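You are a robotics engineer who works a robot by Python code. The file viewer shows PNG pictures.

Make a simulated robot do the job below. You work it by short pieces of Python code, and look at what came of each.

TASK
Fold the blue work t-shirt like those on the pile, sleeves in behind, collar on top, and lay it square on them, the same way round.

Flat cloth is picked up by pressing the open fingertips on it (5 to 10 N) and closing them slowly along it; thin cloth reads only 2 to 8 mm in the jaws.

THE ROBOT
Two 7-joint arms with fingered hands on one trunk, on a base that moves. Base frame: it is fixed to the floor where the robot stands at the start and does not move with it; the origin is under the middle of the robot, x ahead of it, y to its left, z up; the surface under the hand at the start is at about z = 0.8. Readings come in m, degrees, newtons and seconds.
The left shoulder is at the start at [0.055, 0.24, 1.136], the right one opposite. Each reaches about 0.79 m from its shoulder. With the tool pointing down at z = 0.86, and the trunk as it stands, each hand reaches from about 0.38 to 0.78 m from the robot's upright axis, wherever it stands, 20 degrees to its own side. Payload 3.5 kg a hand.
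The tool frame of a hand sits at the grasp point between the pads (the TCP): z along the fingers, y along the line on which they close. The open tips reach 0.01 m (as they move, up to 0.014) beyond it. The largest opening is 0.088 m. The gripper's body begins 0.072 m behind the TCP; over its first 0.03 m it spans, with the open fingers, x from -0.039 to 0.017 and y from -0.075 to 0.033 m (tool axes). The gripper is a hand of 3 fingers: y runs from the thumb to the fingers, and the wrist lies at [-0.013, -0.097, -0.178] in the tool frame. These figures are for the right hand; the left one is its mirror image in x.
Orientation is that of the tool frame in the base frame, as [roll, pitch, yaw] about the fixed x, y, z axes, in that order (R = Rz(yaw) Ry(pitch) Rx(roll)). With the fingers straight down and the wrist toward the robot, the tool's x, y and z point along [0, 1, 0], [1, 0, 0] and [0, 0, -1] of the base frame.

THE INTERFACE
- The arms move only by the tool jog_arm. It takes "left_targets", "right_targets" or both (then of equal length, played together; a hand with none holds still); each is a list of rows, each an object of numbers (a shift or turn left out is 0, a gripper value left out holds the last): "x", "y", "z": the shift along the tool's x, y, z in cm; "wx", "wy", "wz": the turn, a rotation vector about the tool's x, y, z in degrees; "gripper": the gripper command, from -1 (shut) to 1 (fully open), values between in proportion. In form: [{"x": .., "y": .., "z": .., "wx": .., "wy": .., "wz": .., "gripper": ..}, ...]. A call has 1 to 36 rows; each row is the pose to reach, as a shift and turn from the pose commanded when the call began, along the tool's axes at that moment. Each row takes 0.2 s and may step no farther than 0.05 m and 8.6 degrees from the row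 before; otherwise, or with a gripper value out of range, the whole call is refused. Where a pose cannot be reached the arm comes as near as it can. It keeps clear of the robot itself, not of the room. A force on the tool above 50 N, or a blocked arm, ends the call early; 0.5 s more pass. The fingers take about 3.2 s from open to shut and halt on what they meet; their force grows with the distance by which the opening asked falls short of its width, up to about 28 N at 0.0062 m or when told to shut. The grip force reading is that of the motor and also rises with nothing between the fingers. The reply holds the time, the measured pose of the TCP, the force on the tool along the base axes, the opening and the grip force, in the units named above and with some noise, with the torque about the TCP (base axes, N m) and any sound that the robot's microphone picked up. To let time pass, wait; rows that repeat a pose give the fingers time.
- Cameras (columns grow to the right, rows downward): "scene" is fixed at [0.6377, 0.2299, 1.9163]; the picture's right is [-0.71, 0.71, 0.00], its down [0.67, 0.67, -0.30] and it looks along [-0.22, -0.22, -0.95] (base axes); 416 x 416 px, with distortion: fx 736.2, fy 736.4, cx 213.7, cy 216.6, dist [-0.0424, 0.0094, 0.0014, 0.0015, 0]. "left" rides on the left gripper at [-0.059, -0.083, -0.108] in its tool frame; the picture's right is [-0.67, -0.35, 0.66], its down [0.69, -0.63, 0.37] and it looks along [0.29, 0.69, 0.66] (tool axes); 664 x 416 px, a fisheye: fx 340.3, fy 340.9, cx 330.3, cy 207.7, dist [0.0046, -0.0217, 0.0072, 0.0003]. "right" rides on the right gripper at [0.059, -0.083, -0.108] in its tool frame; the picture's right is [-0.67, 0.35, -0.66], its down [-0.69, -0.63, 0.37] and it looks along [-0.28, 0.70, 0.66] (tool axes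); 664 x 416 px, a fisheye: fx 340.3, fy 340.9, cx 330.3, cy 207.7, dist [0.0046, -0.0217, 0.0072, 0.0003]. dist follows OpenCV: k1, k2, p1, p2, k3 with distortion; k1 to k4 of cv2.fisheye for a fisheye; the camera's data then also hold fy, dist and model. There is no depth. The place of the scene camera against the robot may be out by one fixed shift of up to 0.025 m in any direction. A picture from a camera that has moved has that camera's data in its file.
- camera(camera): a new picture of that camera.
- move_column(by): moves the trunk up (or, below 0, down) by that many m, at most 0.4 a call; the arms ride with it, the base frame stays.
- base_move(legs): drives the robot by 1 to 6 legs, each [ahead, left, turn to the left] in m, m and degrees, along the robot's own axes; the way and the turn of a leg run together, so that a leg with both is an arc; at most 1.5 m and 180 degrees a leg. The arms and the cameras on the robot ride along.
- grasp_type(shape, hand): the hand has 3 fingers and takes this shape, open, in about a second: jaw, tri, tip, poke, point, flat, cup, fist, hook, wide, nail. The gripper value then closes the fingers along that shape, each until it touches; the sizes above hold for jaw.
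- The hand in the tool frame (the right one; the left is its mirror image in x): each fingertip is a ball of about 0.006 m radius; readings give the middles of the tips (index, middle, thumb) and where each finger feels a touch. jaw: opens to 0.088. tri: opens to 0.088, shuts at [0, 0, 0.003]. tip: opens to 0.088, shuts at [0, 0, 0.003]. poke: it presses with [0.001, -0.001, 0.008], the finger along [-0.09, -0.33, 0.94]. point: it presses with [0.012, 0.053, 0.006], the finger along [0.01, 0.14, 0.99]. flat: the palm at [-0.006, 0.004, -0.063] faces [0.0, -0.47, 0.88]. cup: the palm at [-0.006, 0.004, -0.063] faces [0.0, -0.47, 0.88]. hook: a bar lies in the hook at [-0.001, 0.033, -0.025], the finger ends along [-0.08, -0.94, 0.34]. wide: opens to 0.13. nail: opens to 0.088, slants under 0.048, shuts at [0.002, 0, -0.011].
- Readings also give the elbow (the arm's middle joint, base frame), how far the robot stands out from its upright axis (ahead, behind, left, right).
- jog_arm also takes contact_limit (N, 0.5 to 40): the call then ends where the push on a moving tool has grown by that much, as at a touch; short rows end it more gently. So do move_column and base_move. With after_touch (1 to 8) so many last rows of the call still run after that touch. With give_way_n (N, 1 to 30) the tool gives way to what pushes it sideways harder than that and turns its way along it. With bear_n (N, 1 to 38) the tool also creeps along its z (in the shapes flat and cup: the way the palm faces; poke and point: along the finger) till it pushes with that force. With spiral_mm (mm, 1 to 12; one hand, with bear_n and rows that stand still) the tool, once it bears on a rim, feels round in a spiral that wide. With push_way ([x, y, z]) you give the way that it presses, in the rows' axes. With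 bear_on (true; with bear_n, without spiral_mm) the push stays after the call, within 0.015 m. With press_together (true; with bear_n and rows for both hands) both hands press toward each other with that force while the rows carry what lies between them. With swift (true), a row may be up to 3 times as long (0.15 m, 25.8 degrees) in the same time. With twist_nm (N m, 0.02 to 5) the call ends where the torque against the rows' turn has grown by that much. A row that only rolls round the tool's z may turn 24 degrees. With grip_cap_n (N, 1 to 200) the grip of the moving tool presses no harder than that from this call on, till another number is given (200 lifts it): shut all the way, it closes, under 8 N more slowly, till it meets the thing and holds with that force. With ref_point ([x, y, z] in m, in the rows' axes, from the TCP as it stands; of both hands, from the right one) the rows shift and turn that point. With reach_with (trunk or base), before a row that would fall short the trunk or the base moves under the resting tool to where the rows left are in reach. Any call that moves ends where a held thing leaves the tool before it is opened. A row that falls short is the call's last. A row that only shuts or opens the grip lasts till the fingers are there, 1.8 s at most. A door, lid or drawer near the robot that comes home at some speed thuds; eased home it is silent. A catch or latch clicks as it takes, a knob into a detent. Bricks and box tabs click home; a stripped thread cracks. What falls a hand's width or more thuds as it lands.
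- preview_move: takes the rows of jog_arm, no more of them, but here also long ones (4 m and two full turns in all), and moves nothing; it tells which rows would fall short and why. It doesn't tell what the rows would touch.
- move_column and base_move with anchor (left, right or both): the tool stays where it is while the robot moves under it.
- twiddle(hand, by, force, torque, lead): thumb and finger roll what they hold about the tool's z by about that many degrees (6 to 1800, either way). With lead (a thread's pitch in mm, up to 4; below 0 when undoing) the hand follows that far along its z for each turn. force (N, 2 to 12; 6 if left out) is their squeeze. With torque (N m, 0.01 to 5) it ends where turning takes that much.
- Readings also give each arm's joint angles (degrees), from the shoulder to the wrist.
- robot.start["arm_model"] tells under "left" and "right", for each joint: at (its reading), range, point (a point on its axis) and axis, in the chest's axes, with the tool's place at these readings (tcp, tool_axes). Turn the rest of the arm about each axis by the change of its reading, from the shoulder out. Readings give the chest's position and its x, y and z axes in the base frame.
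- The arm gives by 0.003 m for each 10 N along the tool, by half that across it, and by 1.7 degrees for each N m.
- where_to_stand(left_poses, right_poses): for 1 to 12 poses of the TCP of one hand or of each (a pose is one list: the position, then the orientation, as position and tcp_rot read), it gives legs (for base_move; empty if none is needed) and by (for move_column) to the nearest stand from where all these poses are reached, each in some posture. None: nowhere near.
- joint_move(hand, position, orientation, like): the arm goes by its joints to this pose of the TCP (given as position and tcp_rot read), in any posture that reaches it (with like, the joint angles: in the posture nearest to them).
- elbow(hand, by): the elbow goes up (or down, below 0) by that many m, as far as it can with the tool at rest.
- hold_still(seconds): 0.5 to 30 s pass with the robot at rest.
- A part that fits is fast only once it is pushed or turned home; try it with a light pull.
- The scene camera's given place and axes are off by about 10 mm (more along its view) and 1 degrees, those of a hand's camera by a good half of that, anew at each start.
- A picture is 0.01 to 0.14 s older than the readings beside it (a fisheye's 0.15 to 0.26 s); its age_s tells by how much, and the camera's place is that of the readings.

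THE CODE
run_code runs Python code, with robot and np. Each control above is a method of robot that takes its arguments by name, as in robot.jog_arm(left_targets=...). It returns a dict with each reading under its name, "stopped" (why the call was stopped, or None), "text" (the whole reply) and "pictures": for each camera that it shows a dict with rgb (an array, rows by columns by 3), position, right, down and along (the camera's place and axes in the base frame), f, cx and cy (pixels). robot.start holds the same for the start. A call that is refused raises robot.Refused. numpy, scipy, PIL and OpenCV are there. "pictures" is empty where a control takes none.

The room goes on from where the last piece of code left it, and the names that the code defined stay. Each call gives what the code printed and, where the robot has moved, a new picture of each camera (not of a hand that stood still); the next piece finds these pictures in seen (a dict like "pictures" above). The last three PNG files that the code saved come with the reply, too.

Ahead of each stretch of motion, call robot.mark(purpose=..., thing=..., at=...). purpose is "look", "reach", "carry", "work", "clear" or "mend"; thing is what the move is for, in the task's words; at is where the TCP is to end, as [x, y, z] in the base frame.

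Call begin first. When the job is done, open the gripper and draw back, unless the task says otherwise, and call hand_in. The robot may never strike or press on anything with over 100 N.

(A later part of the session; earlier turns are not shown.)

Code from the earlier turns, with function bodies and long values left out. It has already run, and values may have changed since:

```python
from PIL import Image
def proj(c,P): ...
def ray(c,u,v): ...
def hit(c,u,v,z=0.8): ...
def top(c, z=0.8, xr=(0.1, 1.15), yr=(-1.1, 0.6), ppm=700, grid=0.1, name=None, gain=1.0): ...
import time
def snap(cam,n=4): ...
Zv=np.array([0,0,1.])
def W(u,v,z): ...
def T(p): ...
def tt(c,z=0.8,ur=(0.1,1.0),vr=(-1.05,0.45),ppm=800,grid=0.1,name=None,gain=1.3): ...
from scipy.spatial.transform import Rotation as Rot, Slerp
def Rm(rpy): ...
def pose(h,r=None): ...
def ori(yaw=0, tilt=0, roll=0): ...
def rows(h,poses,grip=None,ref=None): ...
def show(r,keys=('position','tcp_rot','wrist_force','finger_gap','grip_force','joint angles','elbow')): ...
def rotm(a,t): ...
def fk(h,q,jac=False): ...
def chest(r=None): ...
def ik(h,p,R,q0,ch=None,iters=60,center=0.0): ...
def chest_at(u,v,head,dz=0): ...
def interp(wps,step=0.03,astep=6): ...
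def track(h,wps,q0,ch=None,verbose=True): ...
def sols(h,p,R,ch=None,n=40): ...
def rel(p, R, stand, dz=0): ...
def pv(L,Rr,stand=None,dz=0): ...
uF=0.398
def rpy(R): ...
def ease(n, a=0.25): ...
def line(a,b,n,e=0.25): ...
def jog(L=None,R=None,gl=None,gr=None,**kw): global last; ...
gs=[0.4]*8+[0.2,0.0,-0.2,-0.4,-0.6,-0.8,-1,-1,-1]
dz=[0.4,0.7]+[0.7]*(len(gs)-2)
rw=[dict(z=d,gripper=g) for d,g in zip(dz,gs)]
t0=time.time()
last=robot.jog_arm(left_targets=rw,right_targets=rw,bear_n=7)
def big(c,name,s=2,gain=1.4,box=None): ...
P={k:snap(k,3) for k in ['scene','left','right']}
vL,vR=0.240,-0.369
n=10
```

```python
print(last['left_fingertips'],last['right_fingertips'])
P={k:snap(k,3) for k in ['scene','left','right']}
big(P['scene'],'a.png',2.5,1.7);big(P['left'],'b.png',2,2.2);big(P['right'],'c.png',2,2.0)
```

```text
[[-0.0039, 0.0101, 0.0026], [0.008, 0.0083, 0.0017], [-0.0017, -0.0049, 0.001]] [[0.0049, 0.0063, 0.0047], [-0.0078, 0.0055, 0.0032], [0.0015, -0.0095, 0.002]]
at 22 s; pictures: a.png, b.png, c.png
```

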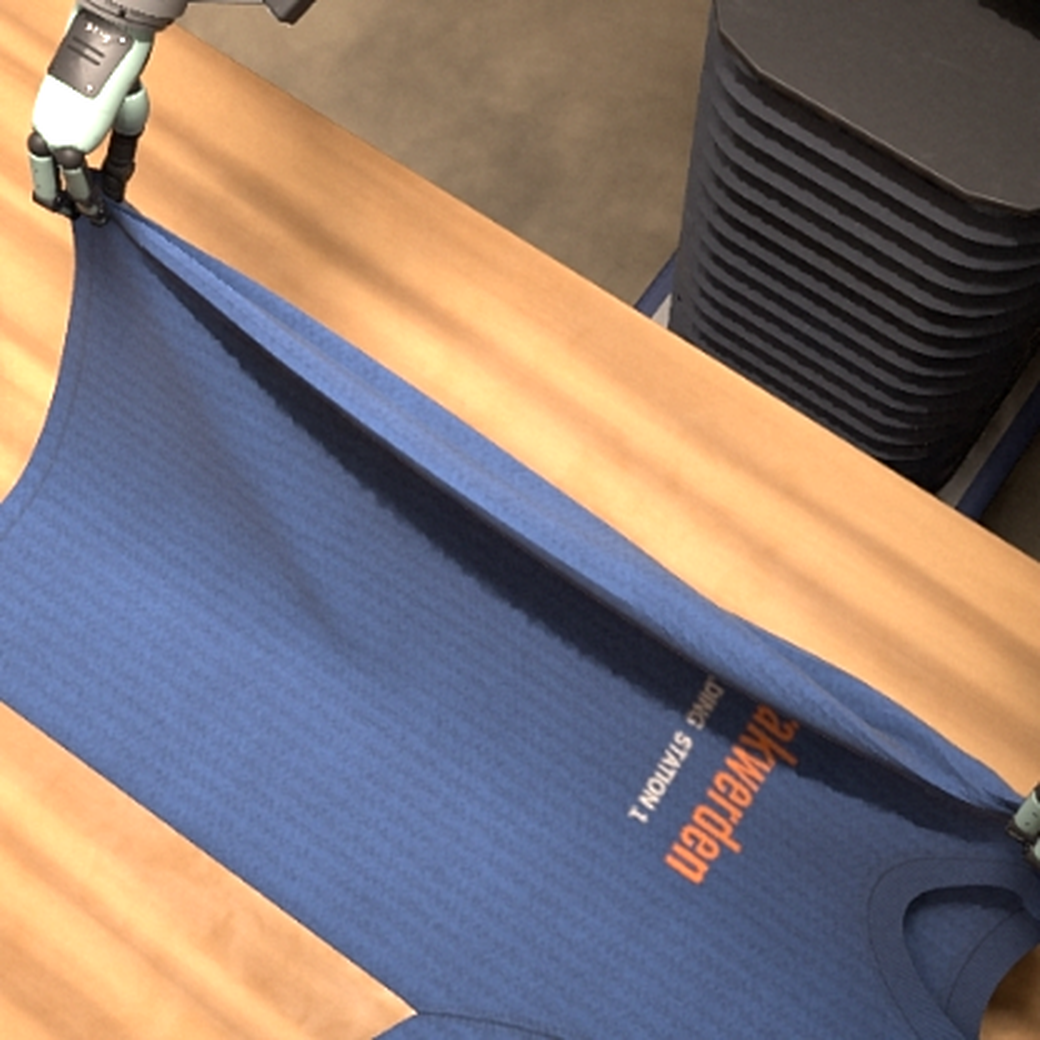

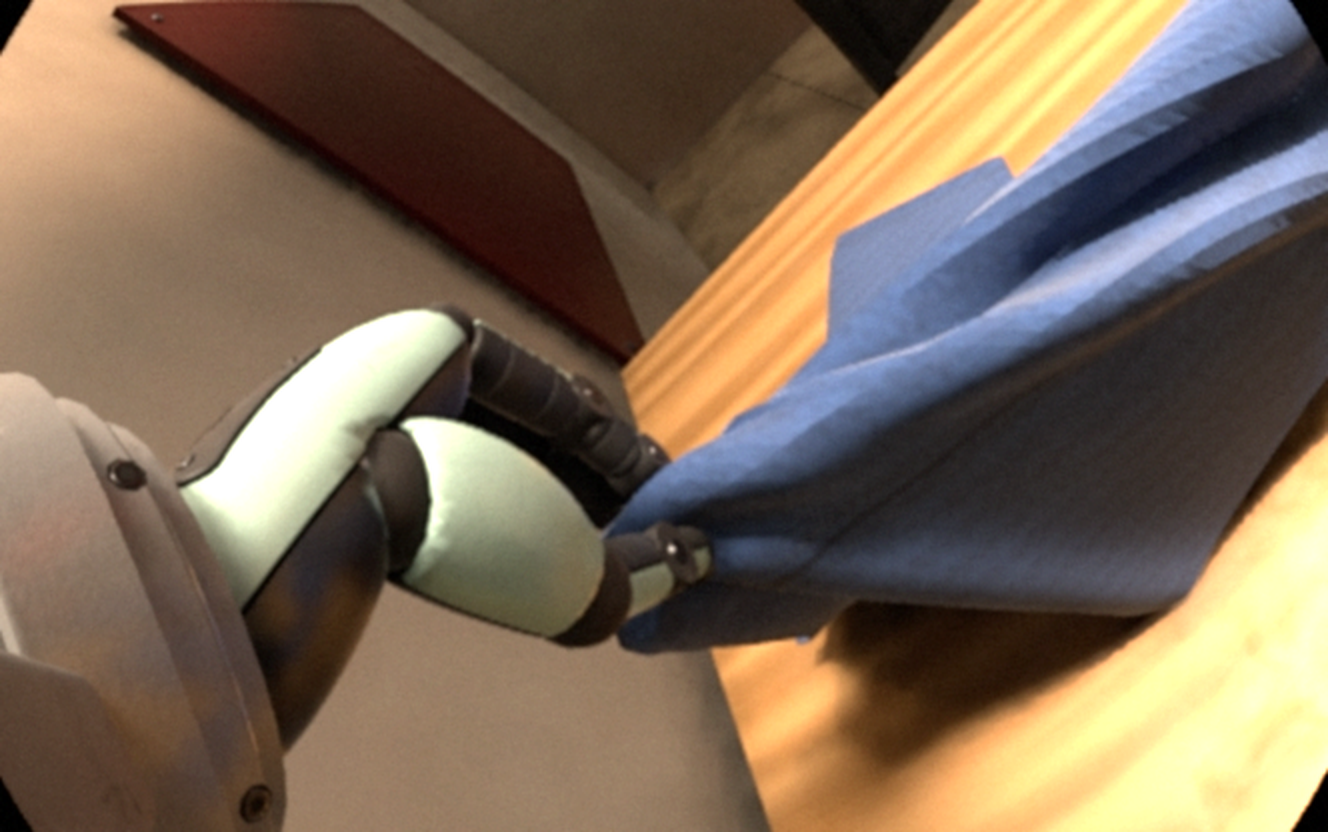

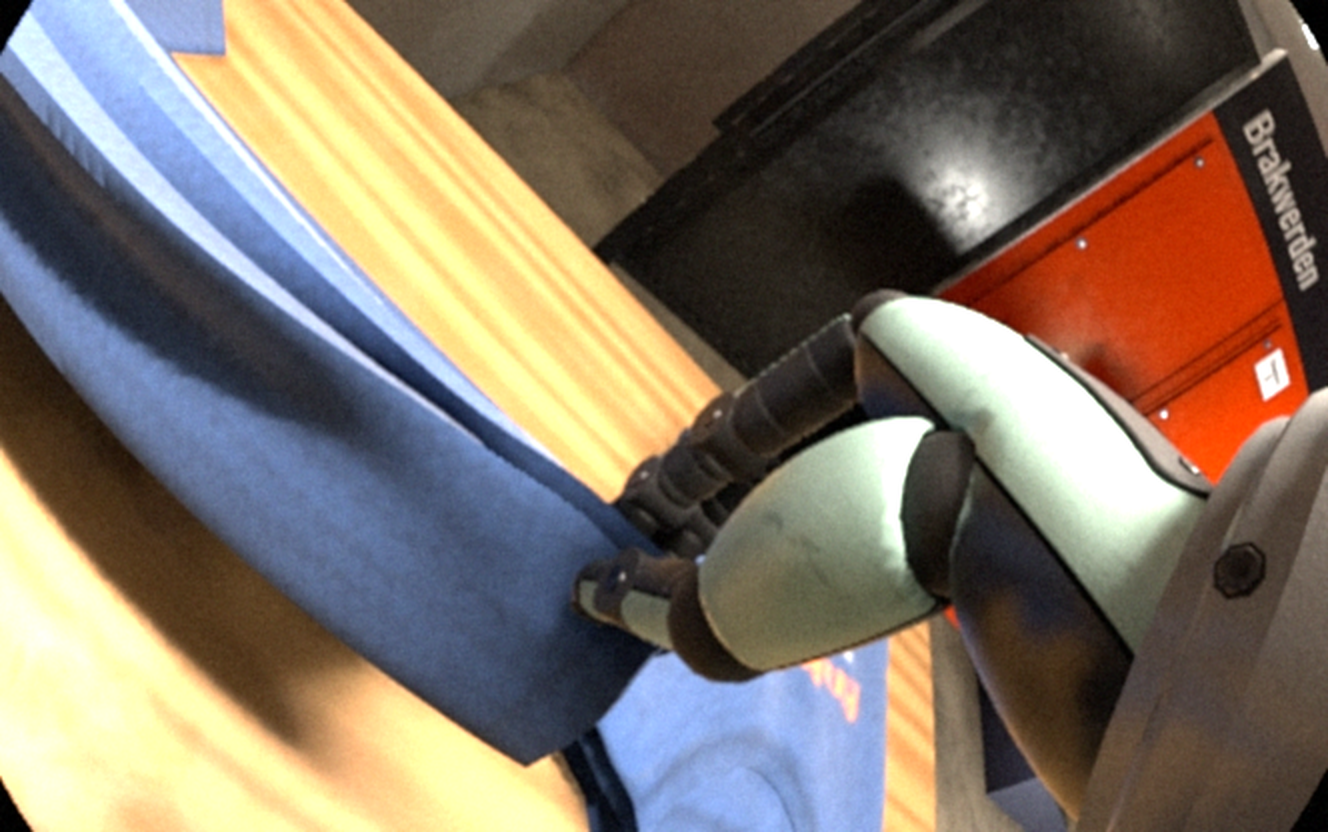

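```python
vL,vR=0.247,-0.376
n=14
L=line(pose('left'),(W(0.33,vL,1.34),ori(0,35)),n);R=line(pose('right'),(W(0.33,vR,1.34),ori(0,35)),n)
print(pv(L,R))
L+=[L[-1]]*3;R+=[R[-1]]*3
jog(L,R)
print(last.get('left_mean force'),last.get('right_mean force'))
```

```text
every row is in reach
t 23.6 stopped stopped in row 7 (left hand): the arm was blocked (forearm on something outside); the commanded pose is now the measured one
left uvz [0.3761 0.2383 1.1351] {'tcp_rot': [159.9, -0.1, 99.6], 'wrist_force': [-0.8, -0.7, -2.5], 'finger_gap': 0.0063, 'grip_force': 28.2, 'joint angles': [52.5, 42.0, 12.0, 121.9, 89.6, -139.9, 75.7], 'elbow': [0.075, 0.36, 1.011]} Fuv [-0.9 -0.6 -2.5]
right uvz [ 0.3742 -0.3721  1.1363] {'tcp_rot': [159.5, 0.6, 100.0], 'wrist_force': [0.5, 0.5, -1.6], 'finger_gap': 0.0, 'grip_force': 27.9, 'joint angles': [51.3, 50.4, 7.4, 121.6, 88.5, -129.2, 74.9], 'elbow': [0.2, -0.475, 1.032]} Fuv [ 0.6  0.4 -1.6]
wall 35.7
left joints allow a turn about the tool's z of: [110.0, -50.0]
right joints allow a turn about the tool's z of: [60.0, -110.0]
the left forearm leant on something, up to 38 N
stops so far: 1
stopped in row 7 (left hand): the arm was blocked (forearm on something outside); the commanded pose is now the measured one
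None None
at 24 s; pictures: scene, right, left
```

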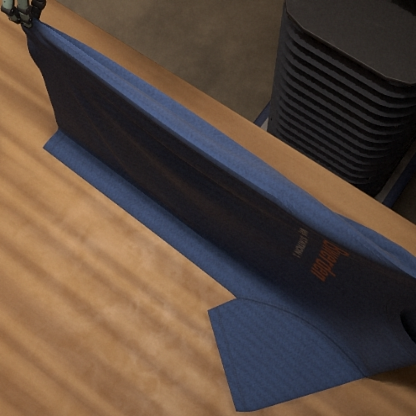

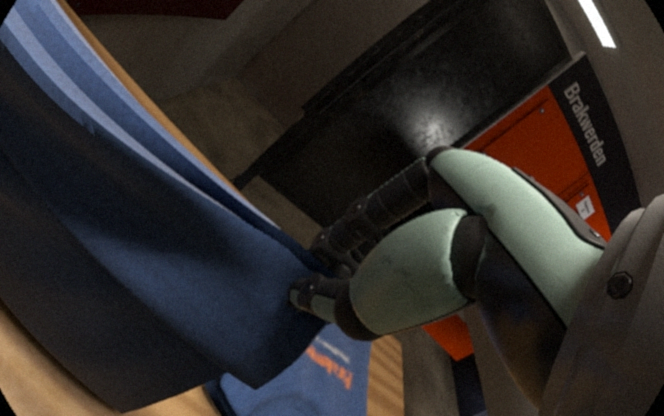

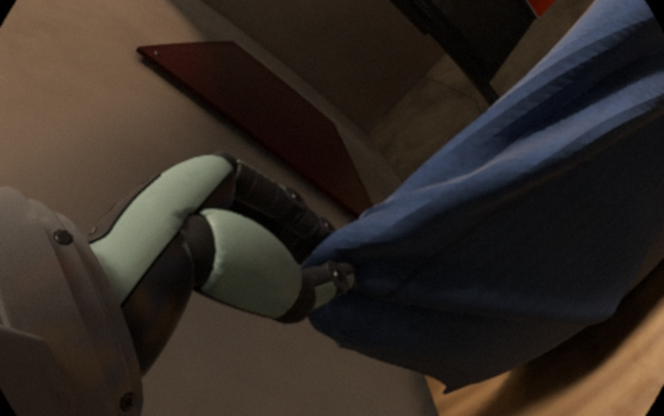

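```python
c=P['left']
for px in [(650,188),(680,232),(710,275),(835,25)]:
    print('floor',T(hit(c,px[0]/2,px[1]/2,0)).round(3))
for px in [(622,372),(640,420),(715,660),(770,820)]:
    print('table edge',T(hit(c,px[0]/2,px[1]/2,0.8)).round(3))
print(last['text'])
q=np.array(last['left_joint angles']);cp,cR=chest()
P_,Rt,J,pts=fk('left',q,True)
for p in pts: print(T(cp+cR@p).round(3))
Pn={k:snap(k,3) for k in ['scene','left','right']}
big(Pn['scene'],'a.png',2.5,2.2);big(Pn['left'],'b.png',2,2.4);big(Pn['right'],'c.png',2,2.2)
```

```text
floor [3.722 0.373 0.   ]
floor [3.004 0.392 0.   ]
floor [2.514 0.401 0.   ]
floor [ 3.408 -0.855  0.   ]
table edge [0.908 0.377 0.8  ]
table edge [0.814 0.375 0.8  ]
table edge [0.543 0.38  0.8  ]
table edge [0.428 0.38  0.8  ]
t: 23.6
left_position: [0.329, 0.3, 1.1351]
left_tcp_rot: [159.9, -0.1, 99.6]
left_wrist_force: [-0.8, -0.7, -2.5]
left_ft_torque: [-0.02, -0.37, -0.09]
left_finger_gap: 0.0063
left_grip_force: 28.2
left_shape: jaw
left_fingertips: [[-0.0039, 0.0101, 0.0026], [0.0079, 0.0085, 0.0025], [-0.0009, -0.0042, 0.0008]]
left_joint angles: [52.5, 42.0, 12.0, 121.9, 89.6, -139.9, 75.7]
left_elbow: [0.075, 0.36, 1.011]
right_position: [0.4331, -0.3015, 1.1363]
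right_tcp_rot: [159.5, 0.6, 100.0]
right_wrist_force: [0.5, 0.5, -1.6]
right_ft_torque: [0.24, -0.28, -0.01]
right_finger_gap: 0.0
right_grip_force: 27.9
right_shape: jaw
right_fingertips: [[0.0049, 0.0063, 0.0047], [-0.0078, 0.0055, 0.0032], [0.0015, -0.0095, 0.002]]
right_joint angles: [51.3, 50.4, 7.4, 121.6, 88.5, -129.2, 74.9]
right_elbow: [0.2, -0.475, 1.032]
left joints allow a turn about the tool's z of: [110.0, -50.0]
right joints allow a turn about the tool's z of: [60.0, -110.0]
the left forearm leant on something, up to 38 N
trunk travel left (down, up): [-0.218, 0.237]
robot x, y, heading: [-0.1401, -0.0871, 9.6]
stands out: [0.56, 0.25, 0.48, 0.52]
chest position: [-0.1203, -0.0861, 1.1407]
chest axes: [[0.9743, 0.1662, -0.1519], [-0.168, 0.9858, 0.0014], [0.1499, 0.0242, 0.9884]]
stops so far: 1
stopped in row 7 (left hand): the arm was blocked (forearm on something outside); the commanded pose is now the measured one
[-0.096  0.109  1.136]
[-0.078  0.174  1.141]
[-0.019  0.224  1.096]
[0.137 0.341 1.011]
[0.182 0.321 1.093]
[0.221 0.252 1.271]
[0.268 0.252 1.241]
at 25 s; pictures: a.png, b.png, c.png
```

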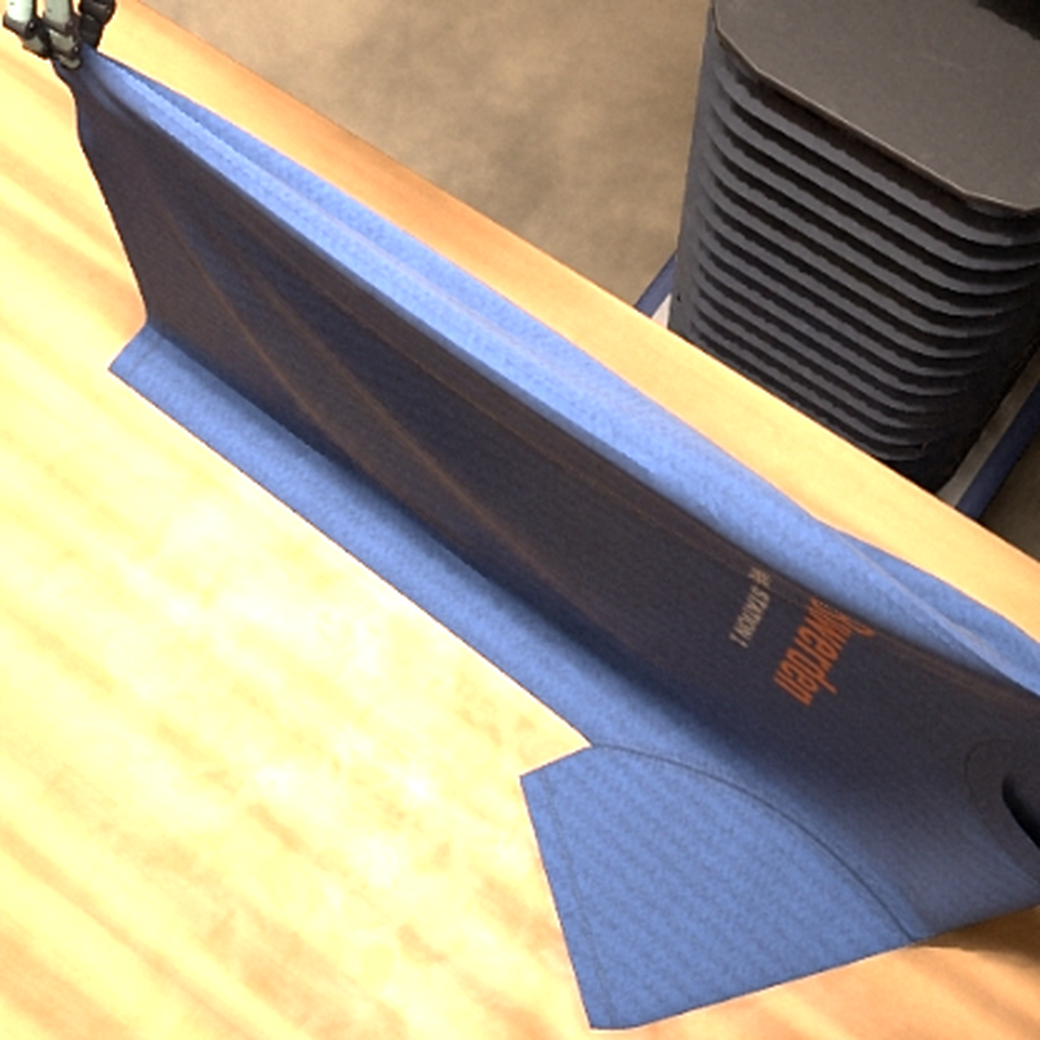

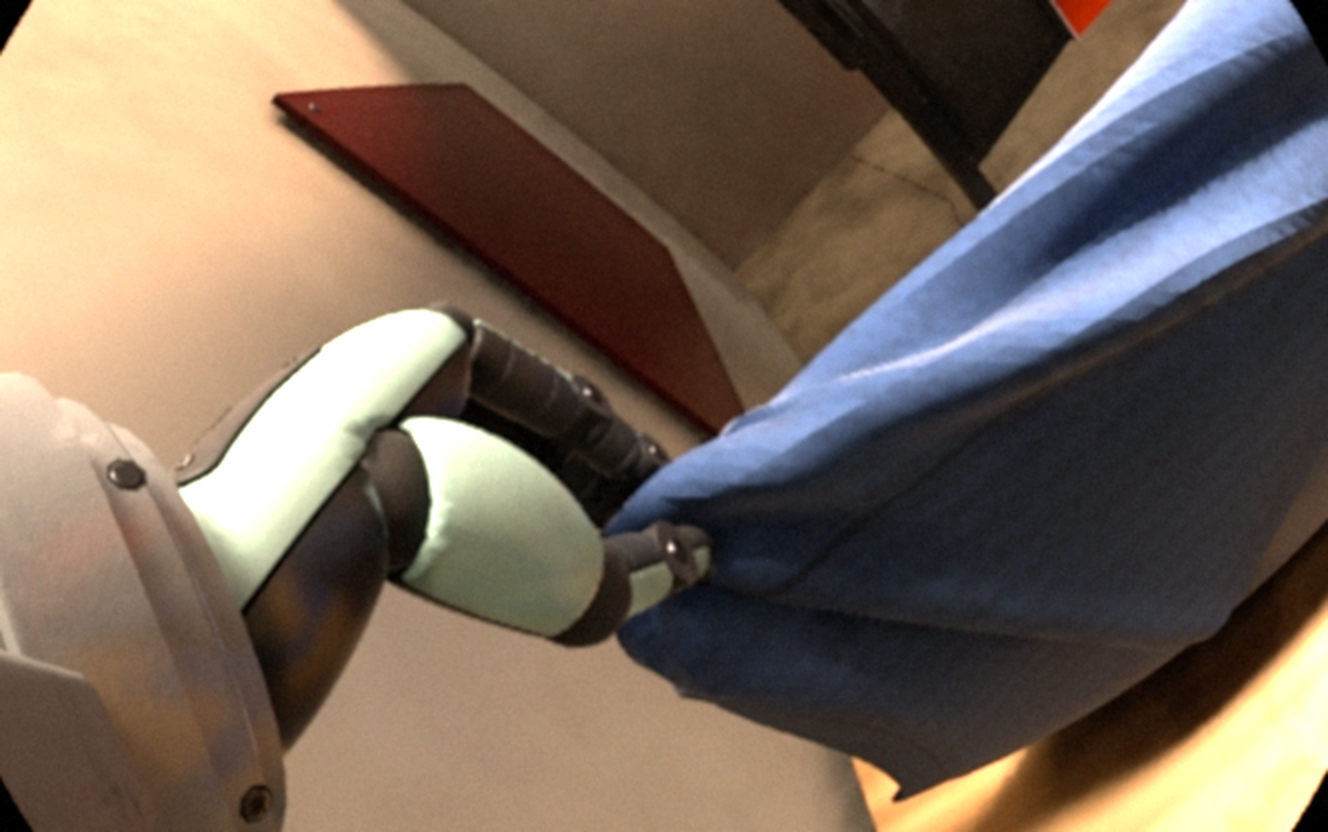

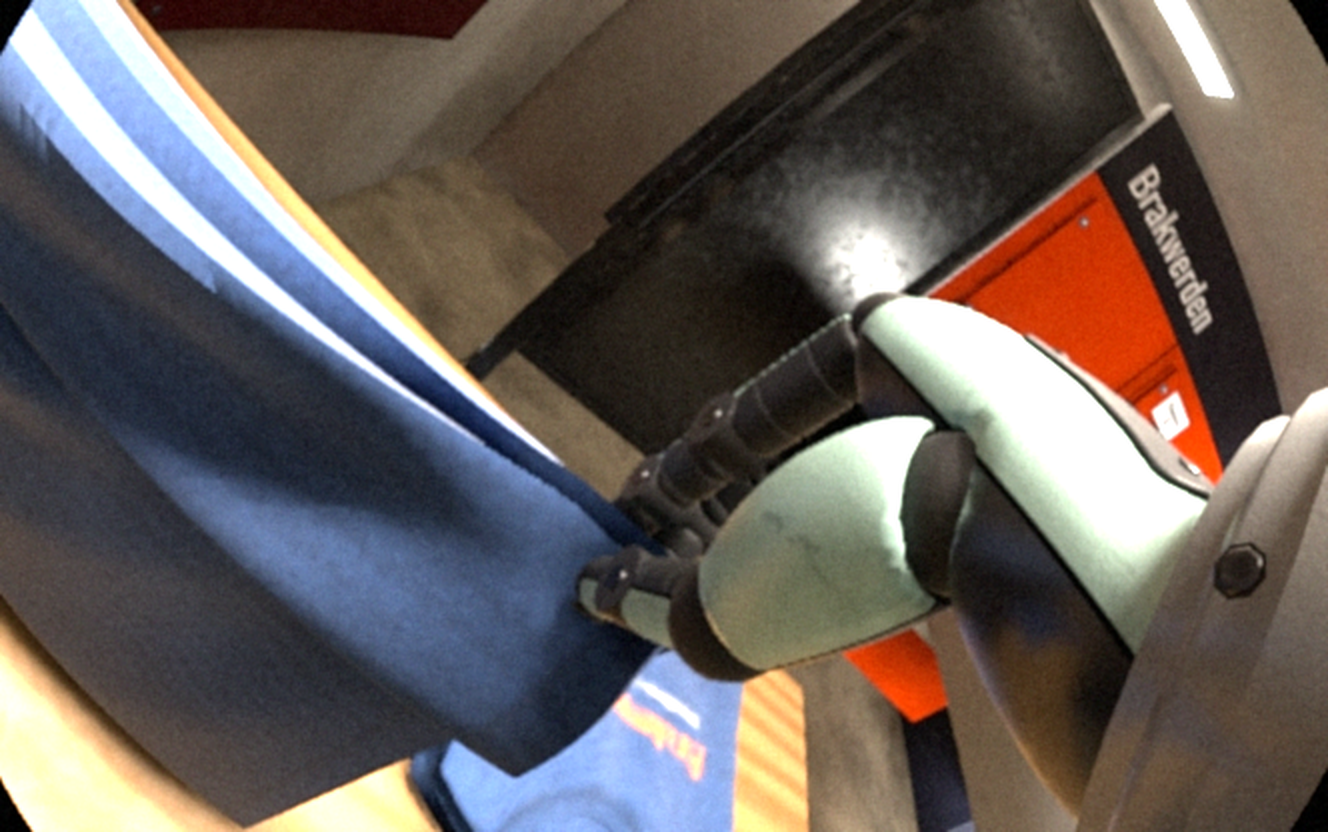

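```python
def trk(h,segs,q,center=0,verbose=True):
    # segs: list of (p,R,stand(u,v,head,dz)); min-norm tracking
    q=np.array(q,float);out=[]
    for a,b in zip(segs[:-1],segs[1:]):
        mx=-9;w=0
        for s in np.linspace(0,1,13)[1:]:
            rv=Rot.from_matrix(b[1]@a[1].T).as_rotvec()
            p=a[0]+(b[0]-a[0])*s;R=Rot.from_rotvec(rv*s).as_matrix()@a[1]
            st=np.array(a[2])+(np.array(b[2])-np.array(a[2]))*s
            q,e,ea,el=ik(h,p,R,q,chest_at(*st),center=center);mx=max(mx,T(el)[1]);w=max(w,e+0.004*ea)
        if verbose:print('  ',T(b[0]).round(2),q.round(0),'err %.3f'%w,'elbow',T(el).round(2),'max v %.3f'%mx)
    return q
st0=(-0.153,-0.061,-0.4,0)
print('calibration against what happened')
for c_ in [0,1,3]:
    trk('left',[(W(0.397,0.238,0.811),ori(),st0),(W(0.40,0.2386,1.017),ori(0,12),st0),(W(0.376,0.24,1.135),ori(0,20),st0)],[26.0,26.3,0.6,100.5,49.6,-95.2,40.5],center=c_)
for dv in [0.06,0.10]:
    st1=(-0.153,-0.061-dv,-0.4,0);st2=st1[:3]+(0.2,)
    for h,v in [('left',0.245),('right',-0.376)]:
        print(dv,h)
        p,R=pose(h)
        trk(h,[(p,R,st0),(p,R,st1),(p+0.2*Zv,R,st2),(W(0.35,v,1.29),ori(0,25),st2),(W(0.56,v,1.07),ori(0,25),st2),(W(0.30,v,0.835),ori(0,25),st2),(W(0.24,v,0.86),ori(0,25),st2)],last[h+'_joint angles'],center=1)
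```

```text
calibration against what happened
   [0.4  0.24 1.02] [  42.   32.    9.  115.   69. -124.   58.] err 0.000 elbow [0.1  0.31 0.94] max v 0.310
   [0.38 0.24 1.14] [  53.   40.   12.  120.   87. -139.   74.] err 0.000 elbow [0.14 0.33 1.01] max v 0.333
   [0.4  0.24 1.02] [  41.   35.    7.  115.   70. -121.   59.] err 0.000 elbow [0.1  0.32 0.95] max v 0.324
   [0.38 0.24 1.14] [  51.   52.    6.  120.   87. -126.   75.] err 0.000 elbow [0.11 0.38 1.04] max v 0.378
   [0.4  0.24 1.02] [  41.   41.    3.  115.   72. -117.   62.] err 0.000 elbow [0.09 0.35 0.97] max v 0.348
   [0.38 0.24 1.14] [  51.   65.   -2.  120.   87. -111.   75.] err 0.000 elbow [0.08 0.42 1.08] max v 0.417
0.06 left
   [0.38 0.24 1.14] [  46.   52.   16.  116.   88. -123.   62.] err 0.000 elbow [0.1  0.33 1.02] max v 0.336
   [0.38 0.24 1.34] [  44.   58.   13.  115.   88. -115.   62.] err 0.000 elbow [0.08 0.35 1.24] max v 0.349
   [0.35 0.24 1.29] [  28.   55.   19.  125.   78. -103.   57.] err 0.000 elbow [0.02 0.36 1.19] max v 0.357
   [0.56 0.24 1.07] [ 44.  33.  -2.  65.  42. -47.  14.] err 0.000 elbow [0.11 0.25 1.15] max v 0.345
   [0.3  0.24 0.84] [ -3.  26.  -4.  85.  26. -12.   7.] err 0.000 elbow [-0.13  0.25  1.07] max v 0.260
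   [0.24 0.25 0.86] [-15.  26.  -1.  99.  26. -15.   8.] err 0.000 elbow [-0.19  0.25  1.08] max v 0.249
0.06 right
   [ 0.37 -0.37  1.14] [  59.   55.   -9.  123.   86. -124.   86.] err 0.000 elbow [ 0.12 -0.57  1.07] max v -0.504
   [ 0.37 -0.37  1.34] [  60.   61.  -14.  123.   86. -117.   87.] err 0.000 elbow [ 0.11 -0.58  1.29] max v -0.567
   [ 0.35 -0.38  1.29] [  47.   65.  -12.  133.   73. -106.   87.] err 0.000 elbow [ 0.07 -0.61  1.26] max v -0.585
   [ 0.56 -0.38  1.07] [ 52.  38. -33.  72.  29. -49.  55.] err 0.000 elbow [ 0.13 -0.5   1.18] max v -0.498
   [ 0.3  -0.38  0.84] [  2.  27. -26.  91. -29. -30.  76.] err 0.000 elbow [-0.11 -0.49  1.06] max v -0.490
   [ 0.24 -0.38  0.86] [ -9.  30. -25. 105. -29. -33.  75.] err 0.000 elbow [-0.17 -0.5   1.08] max v -0.492
0.1 left
   [0.38 0.24 1.14] [  44.   52.   22.  111.   88. -121.   54.] err 0.000 elbow [0.09 0.29 1.02] max v 0.332
   [0.38 0.24 1.34] [  42.   58.   19.  111.   89. -114.   54.] err 0.000 elbow [0.07 0.31 1.23] max v 0.312
   [0.35 0.24 1.29] [  27.   53.   26.  121.   81. -103.   48.] err 0.000 elbow [0.02 0.31 1.18] max v 0.315
   [0.56 0.24 1.07] [ 45.  33.   7.  60.  48. -47.   1.] err 0.000 elbow [0.12 0.21 1.16] max v 0.302
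   [0.3  0.24 0.84] [ -2.  31.  -3.  81.  52. -10. -16.] err 0.000 elbow [-0.12  0.23  1.08] max v 0.230
   [0.24 0.25 0.86] [-14.  30.   2.  95.  50. -13. -15.] err 0.000 elbow [-0.19  0.23  1.09] max v 0.229
0.1 right
   [ 0.37 -0.37  1.14] [  65.   53.  -17.  123.   86. -127.   94.] err 0.000 elbow [ 0.14 -0.59  1.08] max v -0.507
   [ 0.37 -0.37  1.34] [  67.   59.  -23.  123.   86. -120.   95.] err 0.000 elbow [ 0.14 -0.61  1.31] max v -0.589
   [ 0.35 -0.38  1.29] [  57.   64.  -24.  134.   73. -111.   98.] err 0.000 elbow [ 0.1  -0.63  1.29] max v -0.608
   [ 0.56 -0.38  1.07] [ 57.  38. -43.  73.  26. -51.  67.] err 0.000 elbow [ 0.15 -0.53  1.2 ] max v -0.529
   [ 0.3  -0.38  0.84] [  9.  33. -42.  92. -32. -44.  96.] err 0.000 elbow [-0.07 -0.55  1.07] max v -0.539
   [ 0.24 -0.38  0.86] [ -1.  36. -40. 106. -32. -48.  94.] err 0.000 elbow [-0.13 -0.56  1.08] max v -0.549
at 25 s; pictures: none, as the robot has not moved
```

```python
robot.mark(purpose="mend",thing="step away from the wall, holding the blue work t-shirt",at=list(last['left_position']))
t0=time.time()
last=robot.base_move(legs=[[0.0,-0.11,0]],anchor="both")
show(last);print(last['robot x, y, heading'],last['stands out'],T(last['left_elbow']),time.time()-t0)
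print([l for l in last['text'].split('\n') if 'lean' in l or 'stop' in l])
```

```text
t 28.3 stopped None
left uvz [0.3755 0.2379 1.1345] {'tcp_rot': [159.9, 0.0, 99.6], 'wrist_force': [-0.1, -3.0, -1.6], 'finger_gap': 0.0063, 'grip_force': 28.2, 'joint angles': [48.2, 44.1, 28.9, 111.6, 89.7, -133.9, 53.1], 'elbow': [0.069, 0.266, 1.004]} Fuv [-0.6 -2.9 -1.6]
right uvz [ 0.3733 -0.372   1.1371] {'tcp_rot': [159.5, 0.7, 100.0], 'wrist_force': [0.2, 0.5, -1.2], 'finger_gap': 0.0, 'grip_force': 27.4, 'joint angles': [64.7, 46.2, -13.5, 124.5, 89.0, -138.6, 98.6], 'elbow': [0.259, -0.537, 1.063]} Fuv [ 0.3  0.5 -1.2]
[-0.1198, -0.1973, 9.7] [0.56, 0.25, 0.5, 0.47] [0.11414215 0.24997714 1.004     ] 53.97457814216614
['the left forearm leant on something, up to 16 N', 'stops so far: 1']
at 28 s; pictures: scene
```

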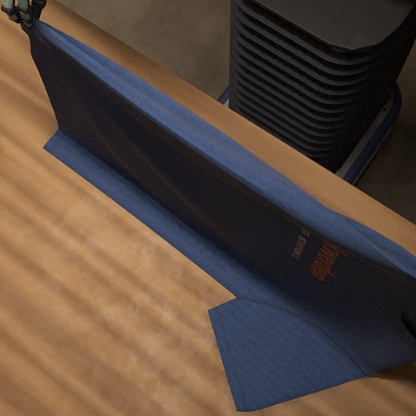

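```python
st1=(T([-0.1198,-0.1973,0])[0],T([-0.1198,-0.1973,0])[1],-0.3,0);st2=st1[:3]+(0.14,)
for h,v in [('left',0.24),('right',-0.39)]:
    p,R=pose(h);print(h)
    trk(h,[(p+0.14*Zv,R,st2),(W(0.33,v,1.335),ori(0,30),st2),(W(0.56,v,1.07),ori(0,25),st2),(W(0.30,v,0.835),ori(0,22),st2),(W(0.24,v,0.86),ori(0,22),st2)],last[h+'_joint angles'],center=0.2)
robot.mark(purpose="work",thing="fold the sleeves of the blue work t-shirt in behind",at=W(0.33,0.24,1.335).tolist())
t0=time.time()
last=robot.move_column(by=0.14)
print(last['text'],T(last['left_elbow']),time.time()-t0)
```

```text
left
   [0.33 0.24 1.34] [  46.   50.   34.  119.   95. -131.   57.] err 0.000 elbow [0.09 0.28 1.16] max v 0.276
   [0.56 0.24 1.07] [ 50.  26.  23.  65.  44. -63.  -3.] err 0.000 elbow [0.14 0.17 1.1 ] max v 0.256
   [0.3  0.24 0.84] [ -1.  12.  23.  95.  57. -45. -25.] err 0.000 elbow [-0.12  0.14  0.98] max v 0.167
   [0.24 0.24 0.86] [-11.  12.  24. 108.  60. -48. -22.] err 0.000 elbow [-0.18  0.14  0.99] max v 0.141
right
   [ 0.33 -0.39  1.34] [  67.   55.   -9.  133.   94. -137.  103.] err 0.000 elbow [ 0.14 -0.61  1.24] max v -0.573
   [ 0.56 -0.39  1.07] [ 54.  33. -26.  78.  32. -63.  54.] err 0.000 elbow [ 0.15 -0.53  1.12] max v -0.527
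   [ 0.3  -0.39  0.84] [  5.  31. -31. 107. -10. -50.  72.] err 0.000 elbow [-0.09 -0.56  1.01] max v -0.536
   [ 0.24 -0.39  0.86] [ -5.  34. -31. 120. -12. -55.  72.] err 0.000 elbow [-0.15 -0.57  1.02] max v -0.561
t: 30.7
left_position: [0.329, 0.2987, 1.2731]
left_tcp_rot: [159.8, -0.1, 99.6]
left_wrist_force: [-1.5, -1.5, -1.6]
left_ft_torque: [-0.01, -0.17, -0.02]
left_finger_gap: 0.0063
left_grip_force: 27.5
left_shape: jaw
left_fingertips: [[-0.0039, 0.0101, 0.0026], [0.0079, 0.0085, 0.0025], [-0.0009, -0.0042, 0.0008]]
left_joint angles: [36.5, 76.6, -2.6, 103.7, 87.1, -83.1, 49.5]
left_elbow: [-0.065, 0.336, 1.258]
right_position: [0.432, -0.3013, 1.2758]
right_tcp_rot: [159.3, 0.7, 99.8]
right_wrist_force: [-0.8, 0.1, -0.4]
right_ft_torque: [0.19, -0.15, -0.07]
right_finger_gap: 0.0
right_grip_force: 28.2
right_shape: jaw
right_fingertips: [[0.0049, 0.0063, 0.0047], [-0.0078, 0.0055, 0.0032], [0.0015, -0.0095, 0.002]]
right_joint angles: [70.1, 62.0, -38.4, 117.3, 79.8, -105.3, 93.2]
right_elbow: [0.207, -0.593, 1.295]
trunk travel left (down, up): [-0.358, 0.097]
robot x, y, heading: [-0.1198, -0.1972, 9.7]
stands out: [0.56, 0.25, 0.59, 0.52]
chest position: [-0.1398, -0.2011, 1.2831]
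chest axes: [[0.9856, 0.1669, -0.0285], [-0.167, 0.986, -0.0007], [0.028, 0.0054, 0.9996]]
stops so far: 1 [-0.00566672  0.34218254  1.258     ] 46.91838359832764
at 31 s; pictures: scene, right, left
```

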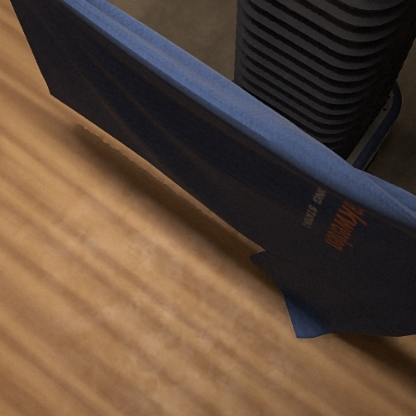

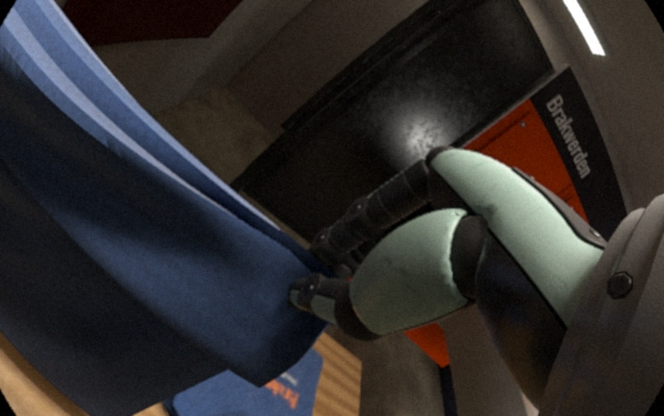

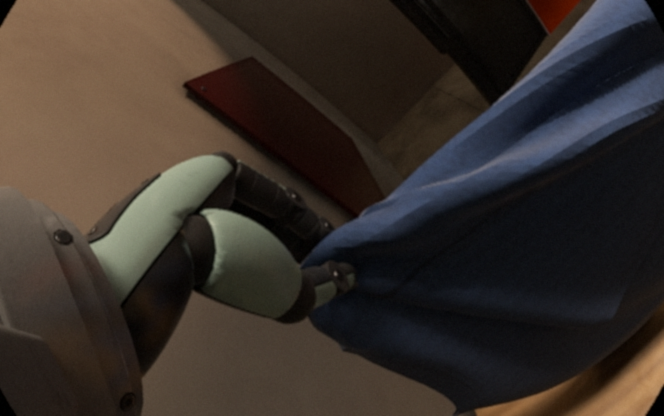

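```python
def selfmotion(h,q,n=14,step=4):
    cp,cR=chest();q=np.array(q,float);P,Rt=fk(h,q);p=cp+cR@P;R=cR@Rt;out=[];prev=None
    for i in range(n):
        _,_,J,pts=fk(h,q,True);nv=np.linalg.svd(J)[2][-1]
        if prev is None:
            e2=fk(h,q+nv,True)[3][3]
            if (cR@(e2-pts[3]))[2]>0:nv=-nv
        elif nv@prev<0:nv=-nv
        prev=nv
        q,e,ea,el=ik(h,p,R,q+nv*step);out.append((q.round(0),T(el).round(3)))
    return out
o=selfmotion('left',last['left_joint angles'],14,6)
for a in o:print(a)
assert max(a[1][1] for a in o)<0.347
robot.mark(purpose="mend",thing="keep the left elbow off the wall",at=list(last['left_position']))
last=robot.elbow(hand="left",by=-0.14)
show(last);print(T(last['left_elbow']),last['stands out'],[l for l in last['text'].split('\n') if 'lean' in l])
```

```text
(array([ 36.,  73.,   0., 104.,  87., -87.,  49.]), array([0.002, 0.338, 1.244]))
(array([ 37.,  70.,   3., 104.,  86., -91.,  49.]), array([0.01 , 0.332, 1.231]))
(array([ 37.,  66.,   6., 104.,  85., -95.,  49.]), array([0.018, 0.324, 1.218]))
(array([ 37.,  63.,   8., 104.,  85., -99.,  48.]), array([0.027, 0.316, 1.206]))
(array([  38.,   59.,   11.,  104.,   84., -103.,   48.]), array([0.036, 0.306, 1.195]))
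(array([  39.,   56.,   13.,  104.,   83., -107.,   47.]), array([0.046, 0.296, 1.185]))
(array([  40.,   52.,   15.,  104.,   82., -111.,   47.]), array([0.055, 0.284, 1.176]))
(array([  41.,   49.,   18.,  104.,   82., -115.,   46.]), array([0.065, 0.272, 1.168]))
(array([  43.,   45.,   20.,  104.,   81., -119.,   45.]), array([0.075, 0.258, 1.161]))
(array([  44.,   42.,   23.,  104.,   80., -123.,   45.]), array([0.084, 0.244, 1.155]))
(array([  46.,   38.,   25.,  104.,   78., -126.,   43.]), array([0.094, 0.229, 1.151]))
(array([  47.,   35.,   28.,  104.,   77., -130.,   42.]), array([0.103, 0.214, 1.148]))
(array([  49.,   32.,   30.,  105.,   76., -133.,   41.]), array([0.112, 0.198, 1.147]))
(array([  51.,   29.,   33.,  105.,   74., -136.,   39.]), array([0.121, 0.182, 1.147]))
t 32.0 stopped None
left uvz [0.3762 0.2364 1.2745] {'tcp_rot': [159.9, 0.1, 99.7], 'wrist_force': [0.1, -1.1, -2.0], 'finger_gap': 0.0063, 'grip_force': 27.9, 'joint angles': [46.1, 38.1, 25.8, 104.3, 79.0, -127.6, 43.9], 'elbow': [0.055, 0.241, 1.152]} Fuv [-0.1 -1.1 -2. ]
right uvz [ 0.3741 -0.3731  1.2767] {'tcp_rot': [159.4, 0.7, 99.9], 'wrist_force': [0.0, 1.0, -2.5], 'finger_gap': 0.0, 'grip_force': 27.9, 'joint angles': [70.4, 62.1, -38.3, 117.3, 80.2, -105.6, 93.2], 'elbow': [0.208, -0.593, 1.296]} Fuv [ 0.2  1.  -2.5]
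[0.09601364 0.22778802 1.152     ] [0.56, 0.25, 0.49, 0.52] []
at 32 s; pictures: scene
```

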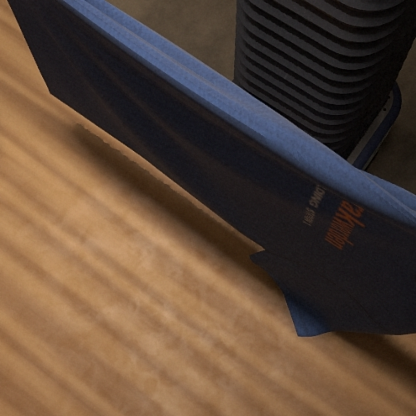

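```python
def elb(): print('left elbow',T(last['left_elbow']).round(3),'out',last['stands out'],'mean',[T(last[k]).round(2) for k in ['left_mean force','right_mean force'] if k in last])
robot.mark(purpose="work",thing="fold the sleeves of the blue work t-shirt in behind",at=W(0.335,0.24,1.335).tolist())
vL,vR=0.240,-0.388
n=7
L=line(pose('left'),(W(0.335,vL,1.335),ori(0,30)),n);R=line(pose('right'),(W(0.335,vR,1.335),ori(0,30)),n)
print(pv(L,R))
L+=[L[-1]]*4;R+=[R[-1]]*4
jog(L,R);elb()
```

```text
every row is in reach
t 34.4 stopped None
left uvz [0.334  0.2403 1.3354] {'tcp_rot': [150.1, -0.1, 100.0], 'wrist_force': [-0.4, -3.0, -2.1], 'finger_gap': 0.0042, 'grip_force': 28.1, 'joint angles': [45.8, 42.3, 30.7, 113.7, 85.8, -129.4, 49.0], 'elbow': [0.043, 0.258, 1.165]} Fuv [-0.9 -2.9 -2.1]
right uvz [ 0.3336 -0.3868  1.3354] {'tcp_rot': [150.2, 0.0, 100.0], 'wrist_force': [-0.3, 3.2, -1.4], 'finger_gap': 0.0, 'grip_force': 28.6, 'joint angles': [71.0, 70.3, -32.3, 127.2, 81.8, -105.9, 97.2], 'elbow': [0.183, -0.624, 1.322]} Fuv [ 0.3  3.2 -1.4]
wall 38.3
left joints allow a turn about the tool's z of: [100.0, -50.0]
right joints allow a turn about the tool's z of: [40.0, -140.0]
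stops so far: 1
left elbow [0.087 0.247 1.165] out [0.51, 0.25, 0.5, 0.54] mean [array([-0.62, -3.01, -2.33]), array([ 0.21,  3.13, -1.37])]
at 34 s; pictures: scene, right, left
```

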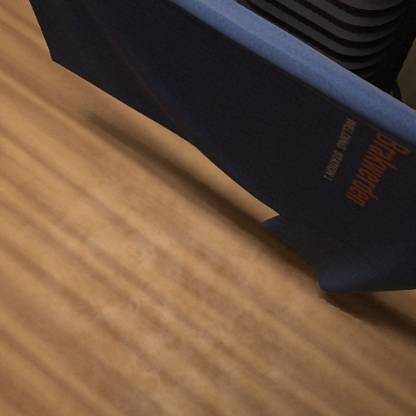

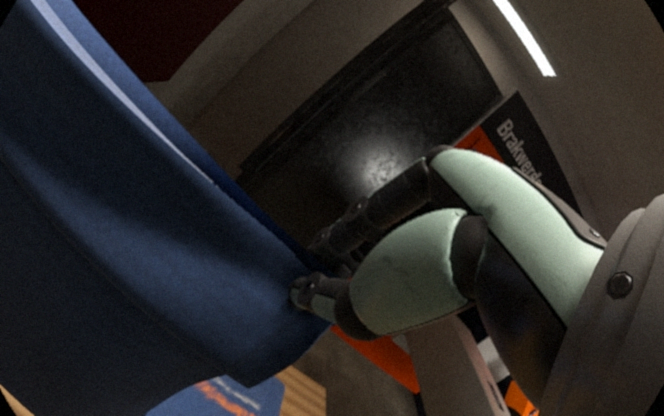

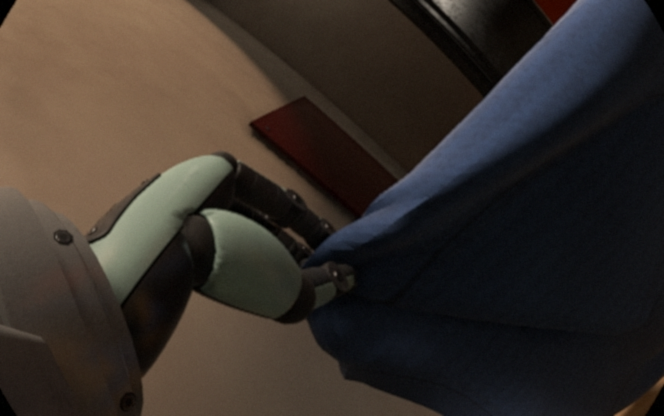

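```python
P={k:snap(k,4) for k in ['scene','left','right']}
def hitu(c,px,py,u):
    d=T(ray(c,px,py));p=T(c['position']);return p+d*(u-p[0])/d[0]
c=P['scene']
for nm,px in dict(tip=(324,290),cuff=(262,222),hem=(52,61),armpit=(279,216),mid=(198,148)).items():
    print(nm,[hitu(c,*px,u).round(3) for u in (0.33,0.345,0.36)])
big(P['scene'],'a.png',2.5,2.8);big(P['left'],'b.png',2,3);big(P['right'],'c.png',2,2.8)
```

```text
tip [array([0.33 , 0.119, 0.627]), array([0.345, 0.119, 0.684]), array([0.36 , 0.119, 0.741])]
cuff [array([ 0.33 , -0.024,  0.77 ]), array([ 0.345, -0.018,  0.821]), array([ 0.36 , -0.012,  0.872])]
hem [array([ 0.33 , -0.436,  0.878]), array([ 0.345, -0.411,  0.924]), array([ 0.36 , -0.387,  0.97 ])]
armpit [array([0.33 , 0.001, 0.847]), array([0.345, 0.006, 0.895]), array([0.36 , 0.011, 0.942])]
mid [array([ 0.33 , -0.149,  0.909]), array([ 0.345, -0.137,  0.954]), array([ 0.36 , -0.125,  0.999])]
at 35 s; pictures: a.png, b.png, c.png
```

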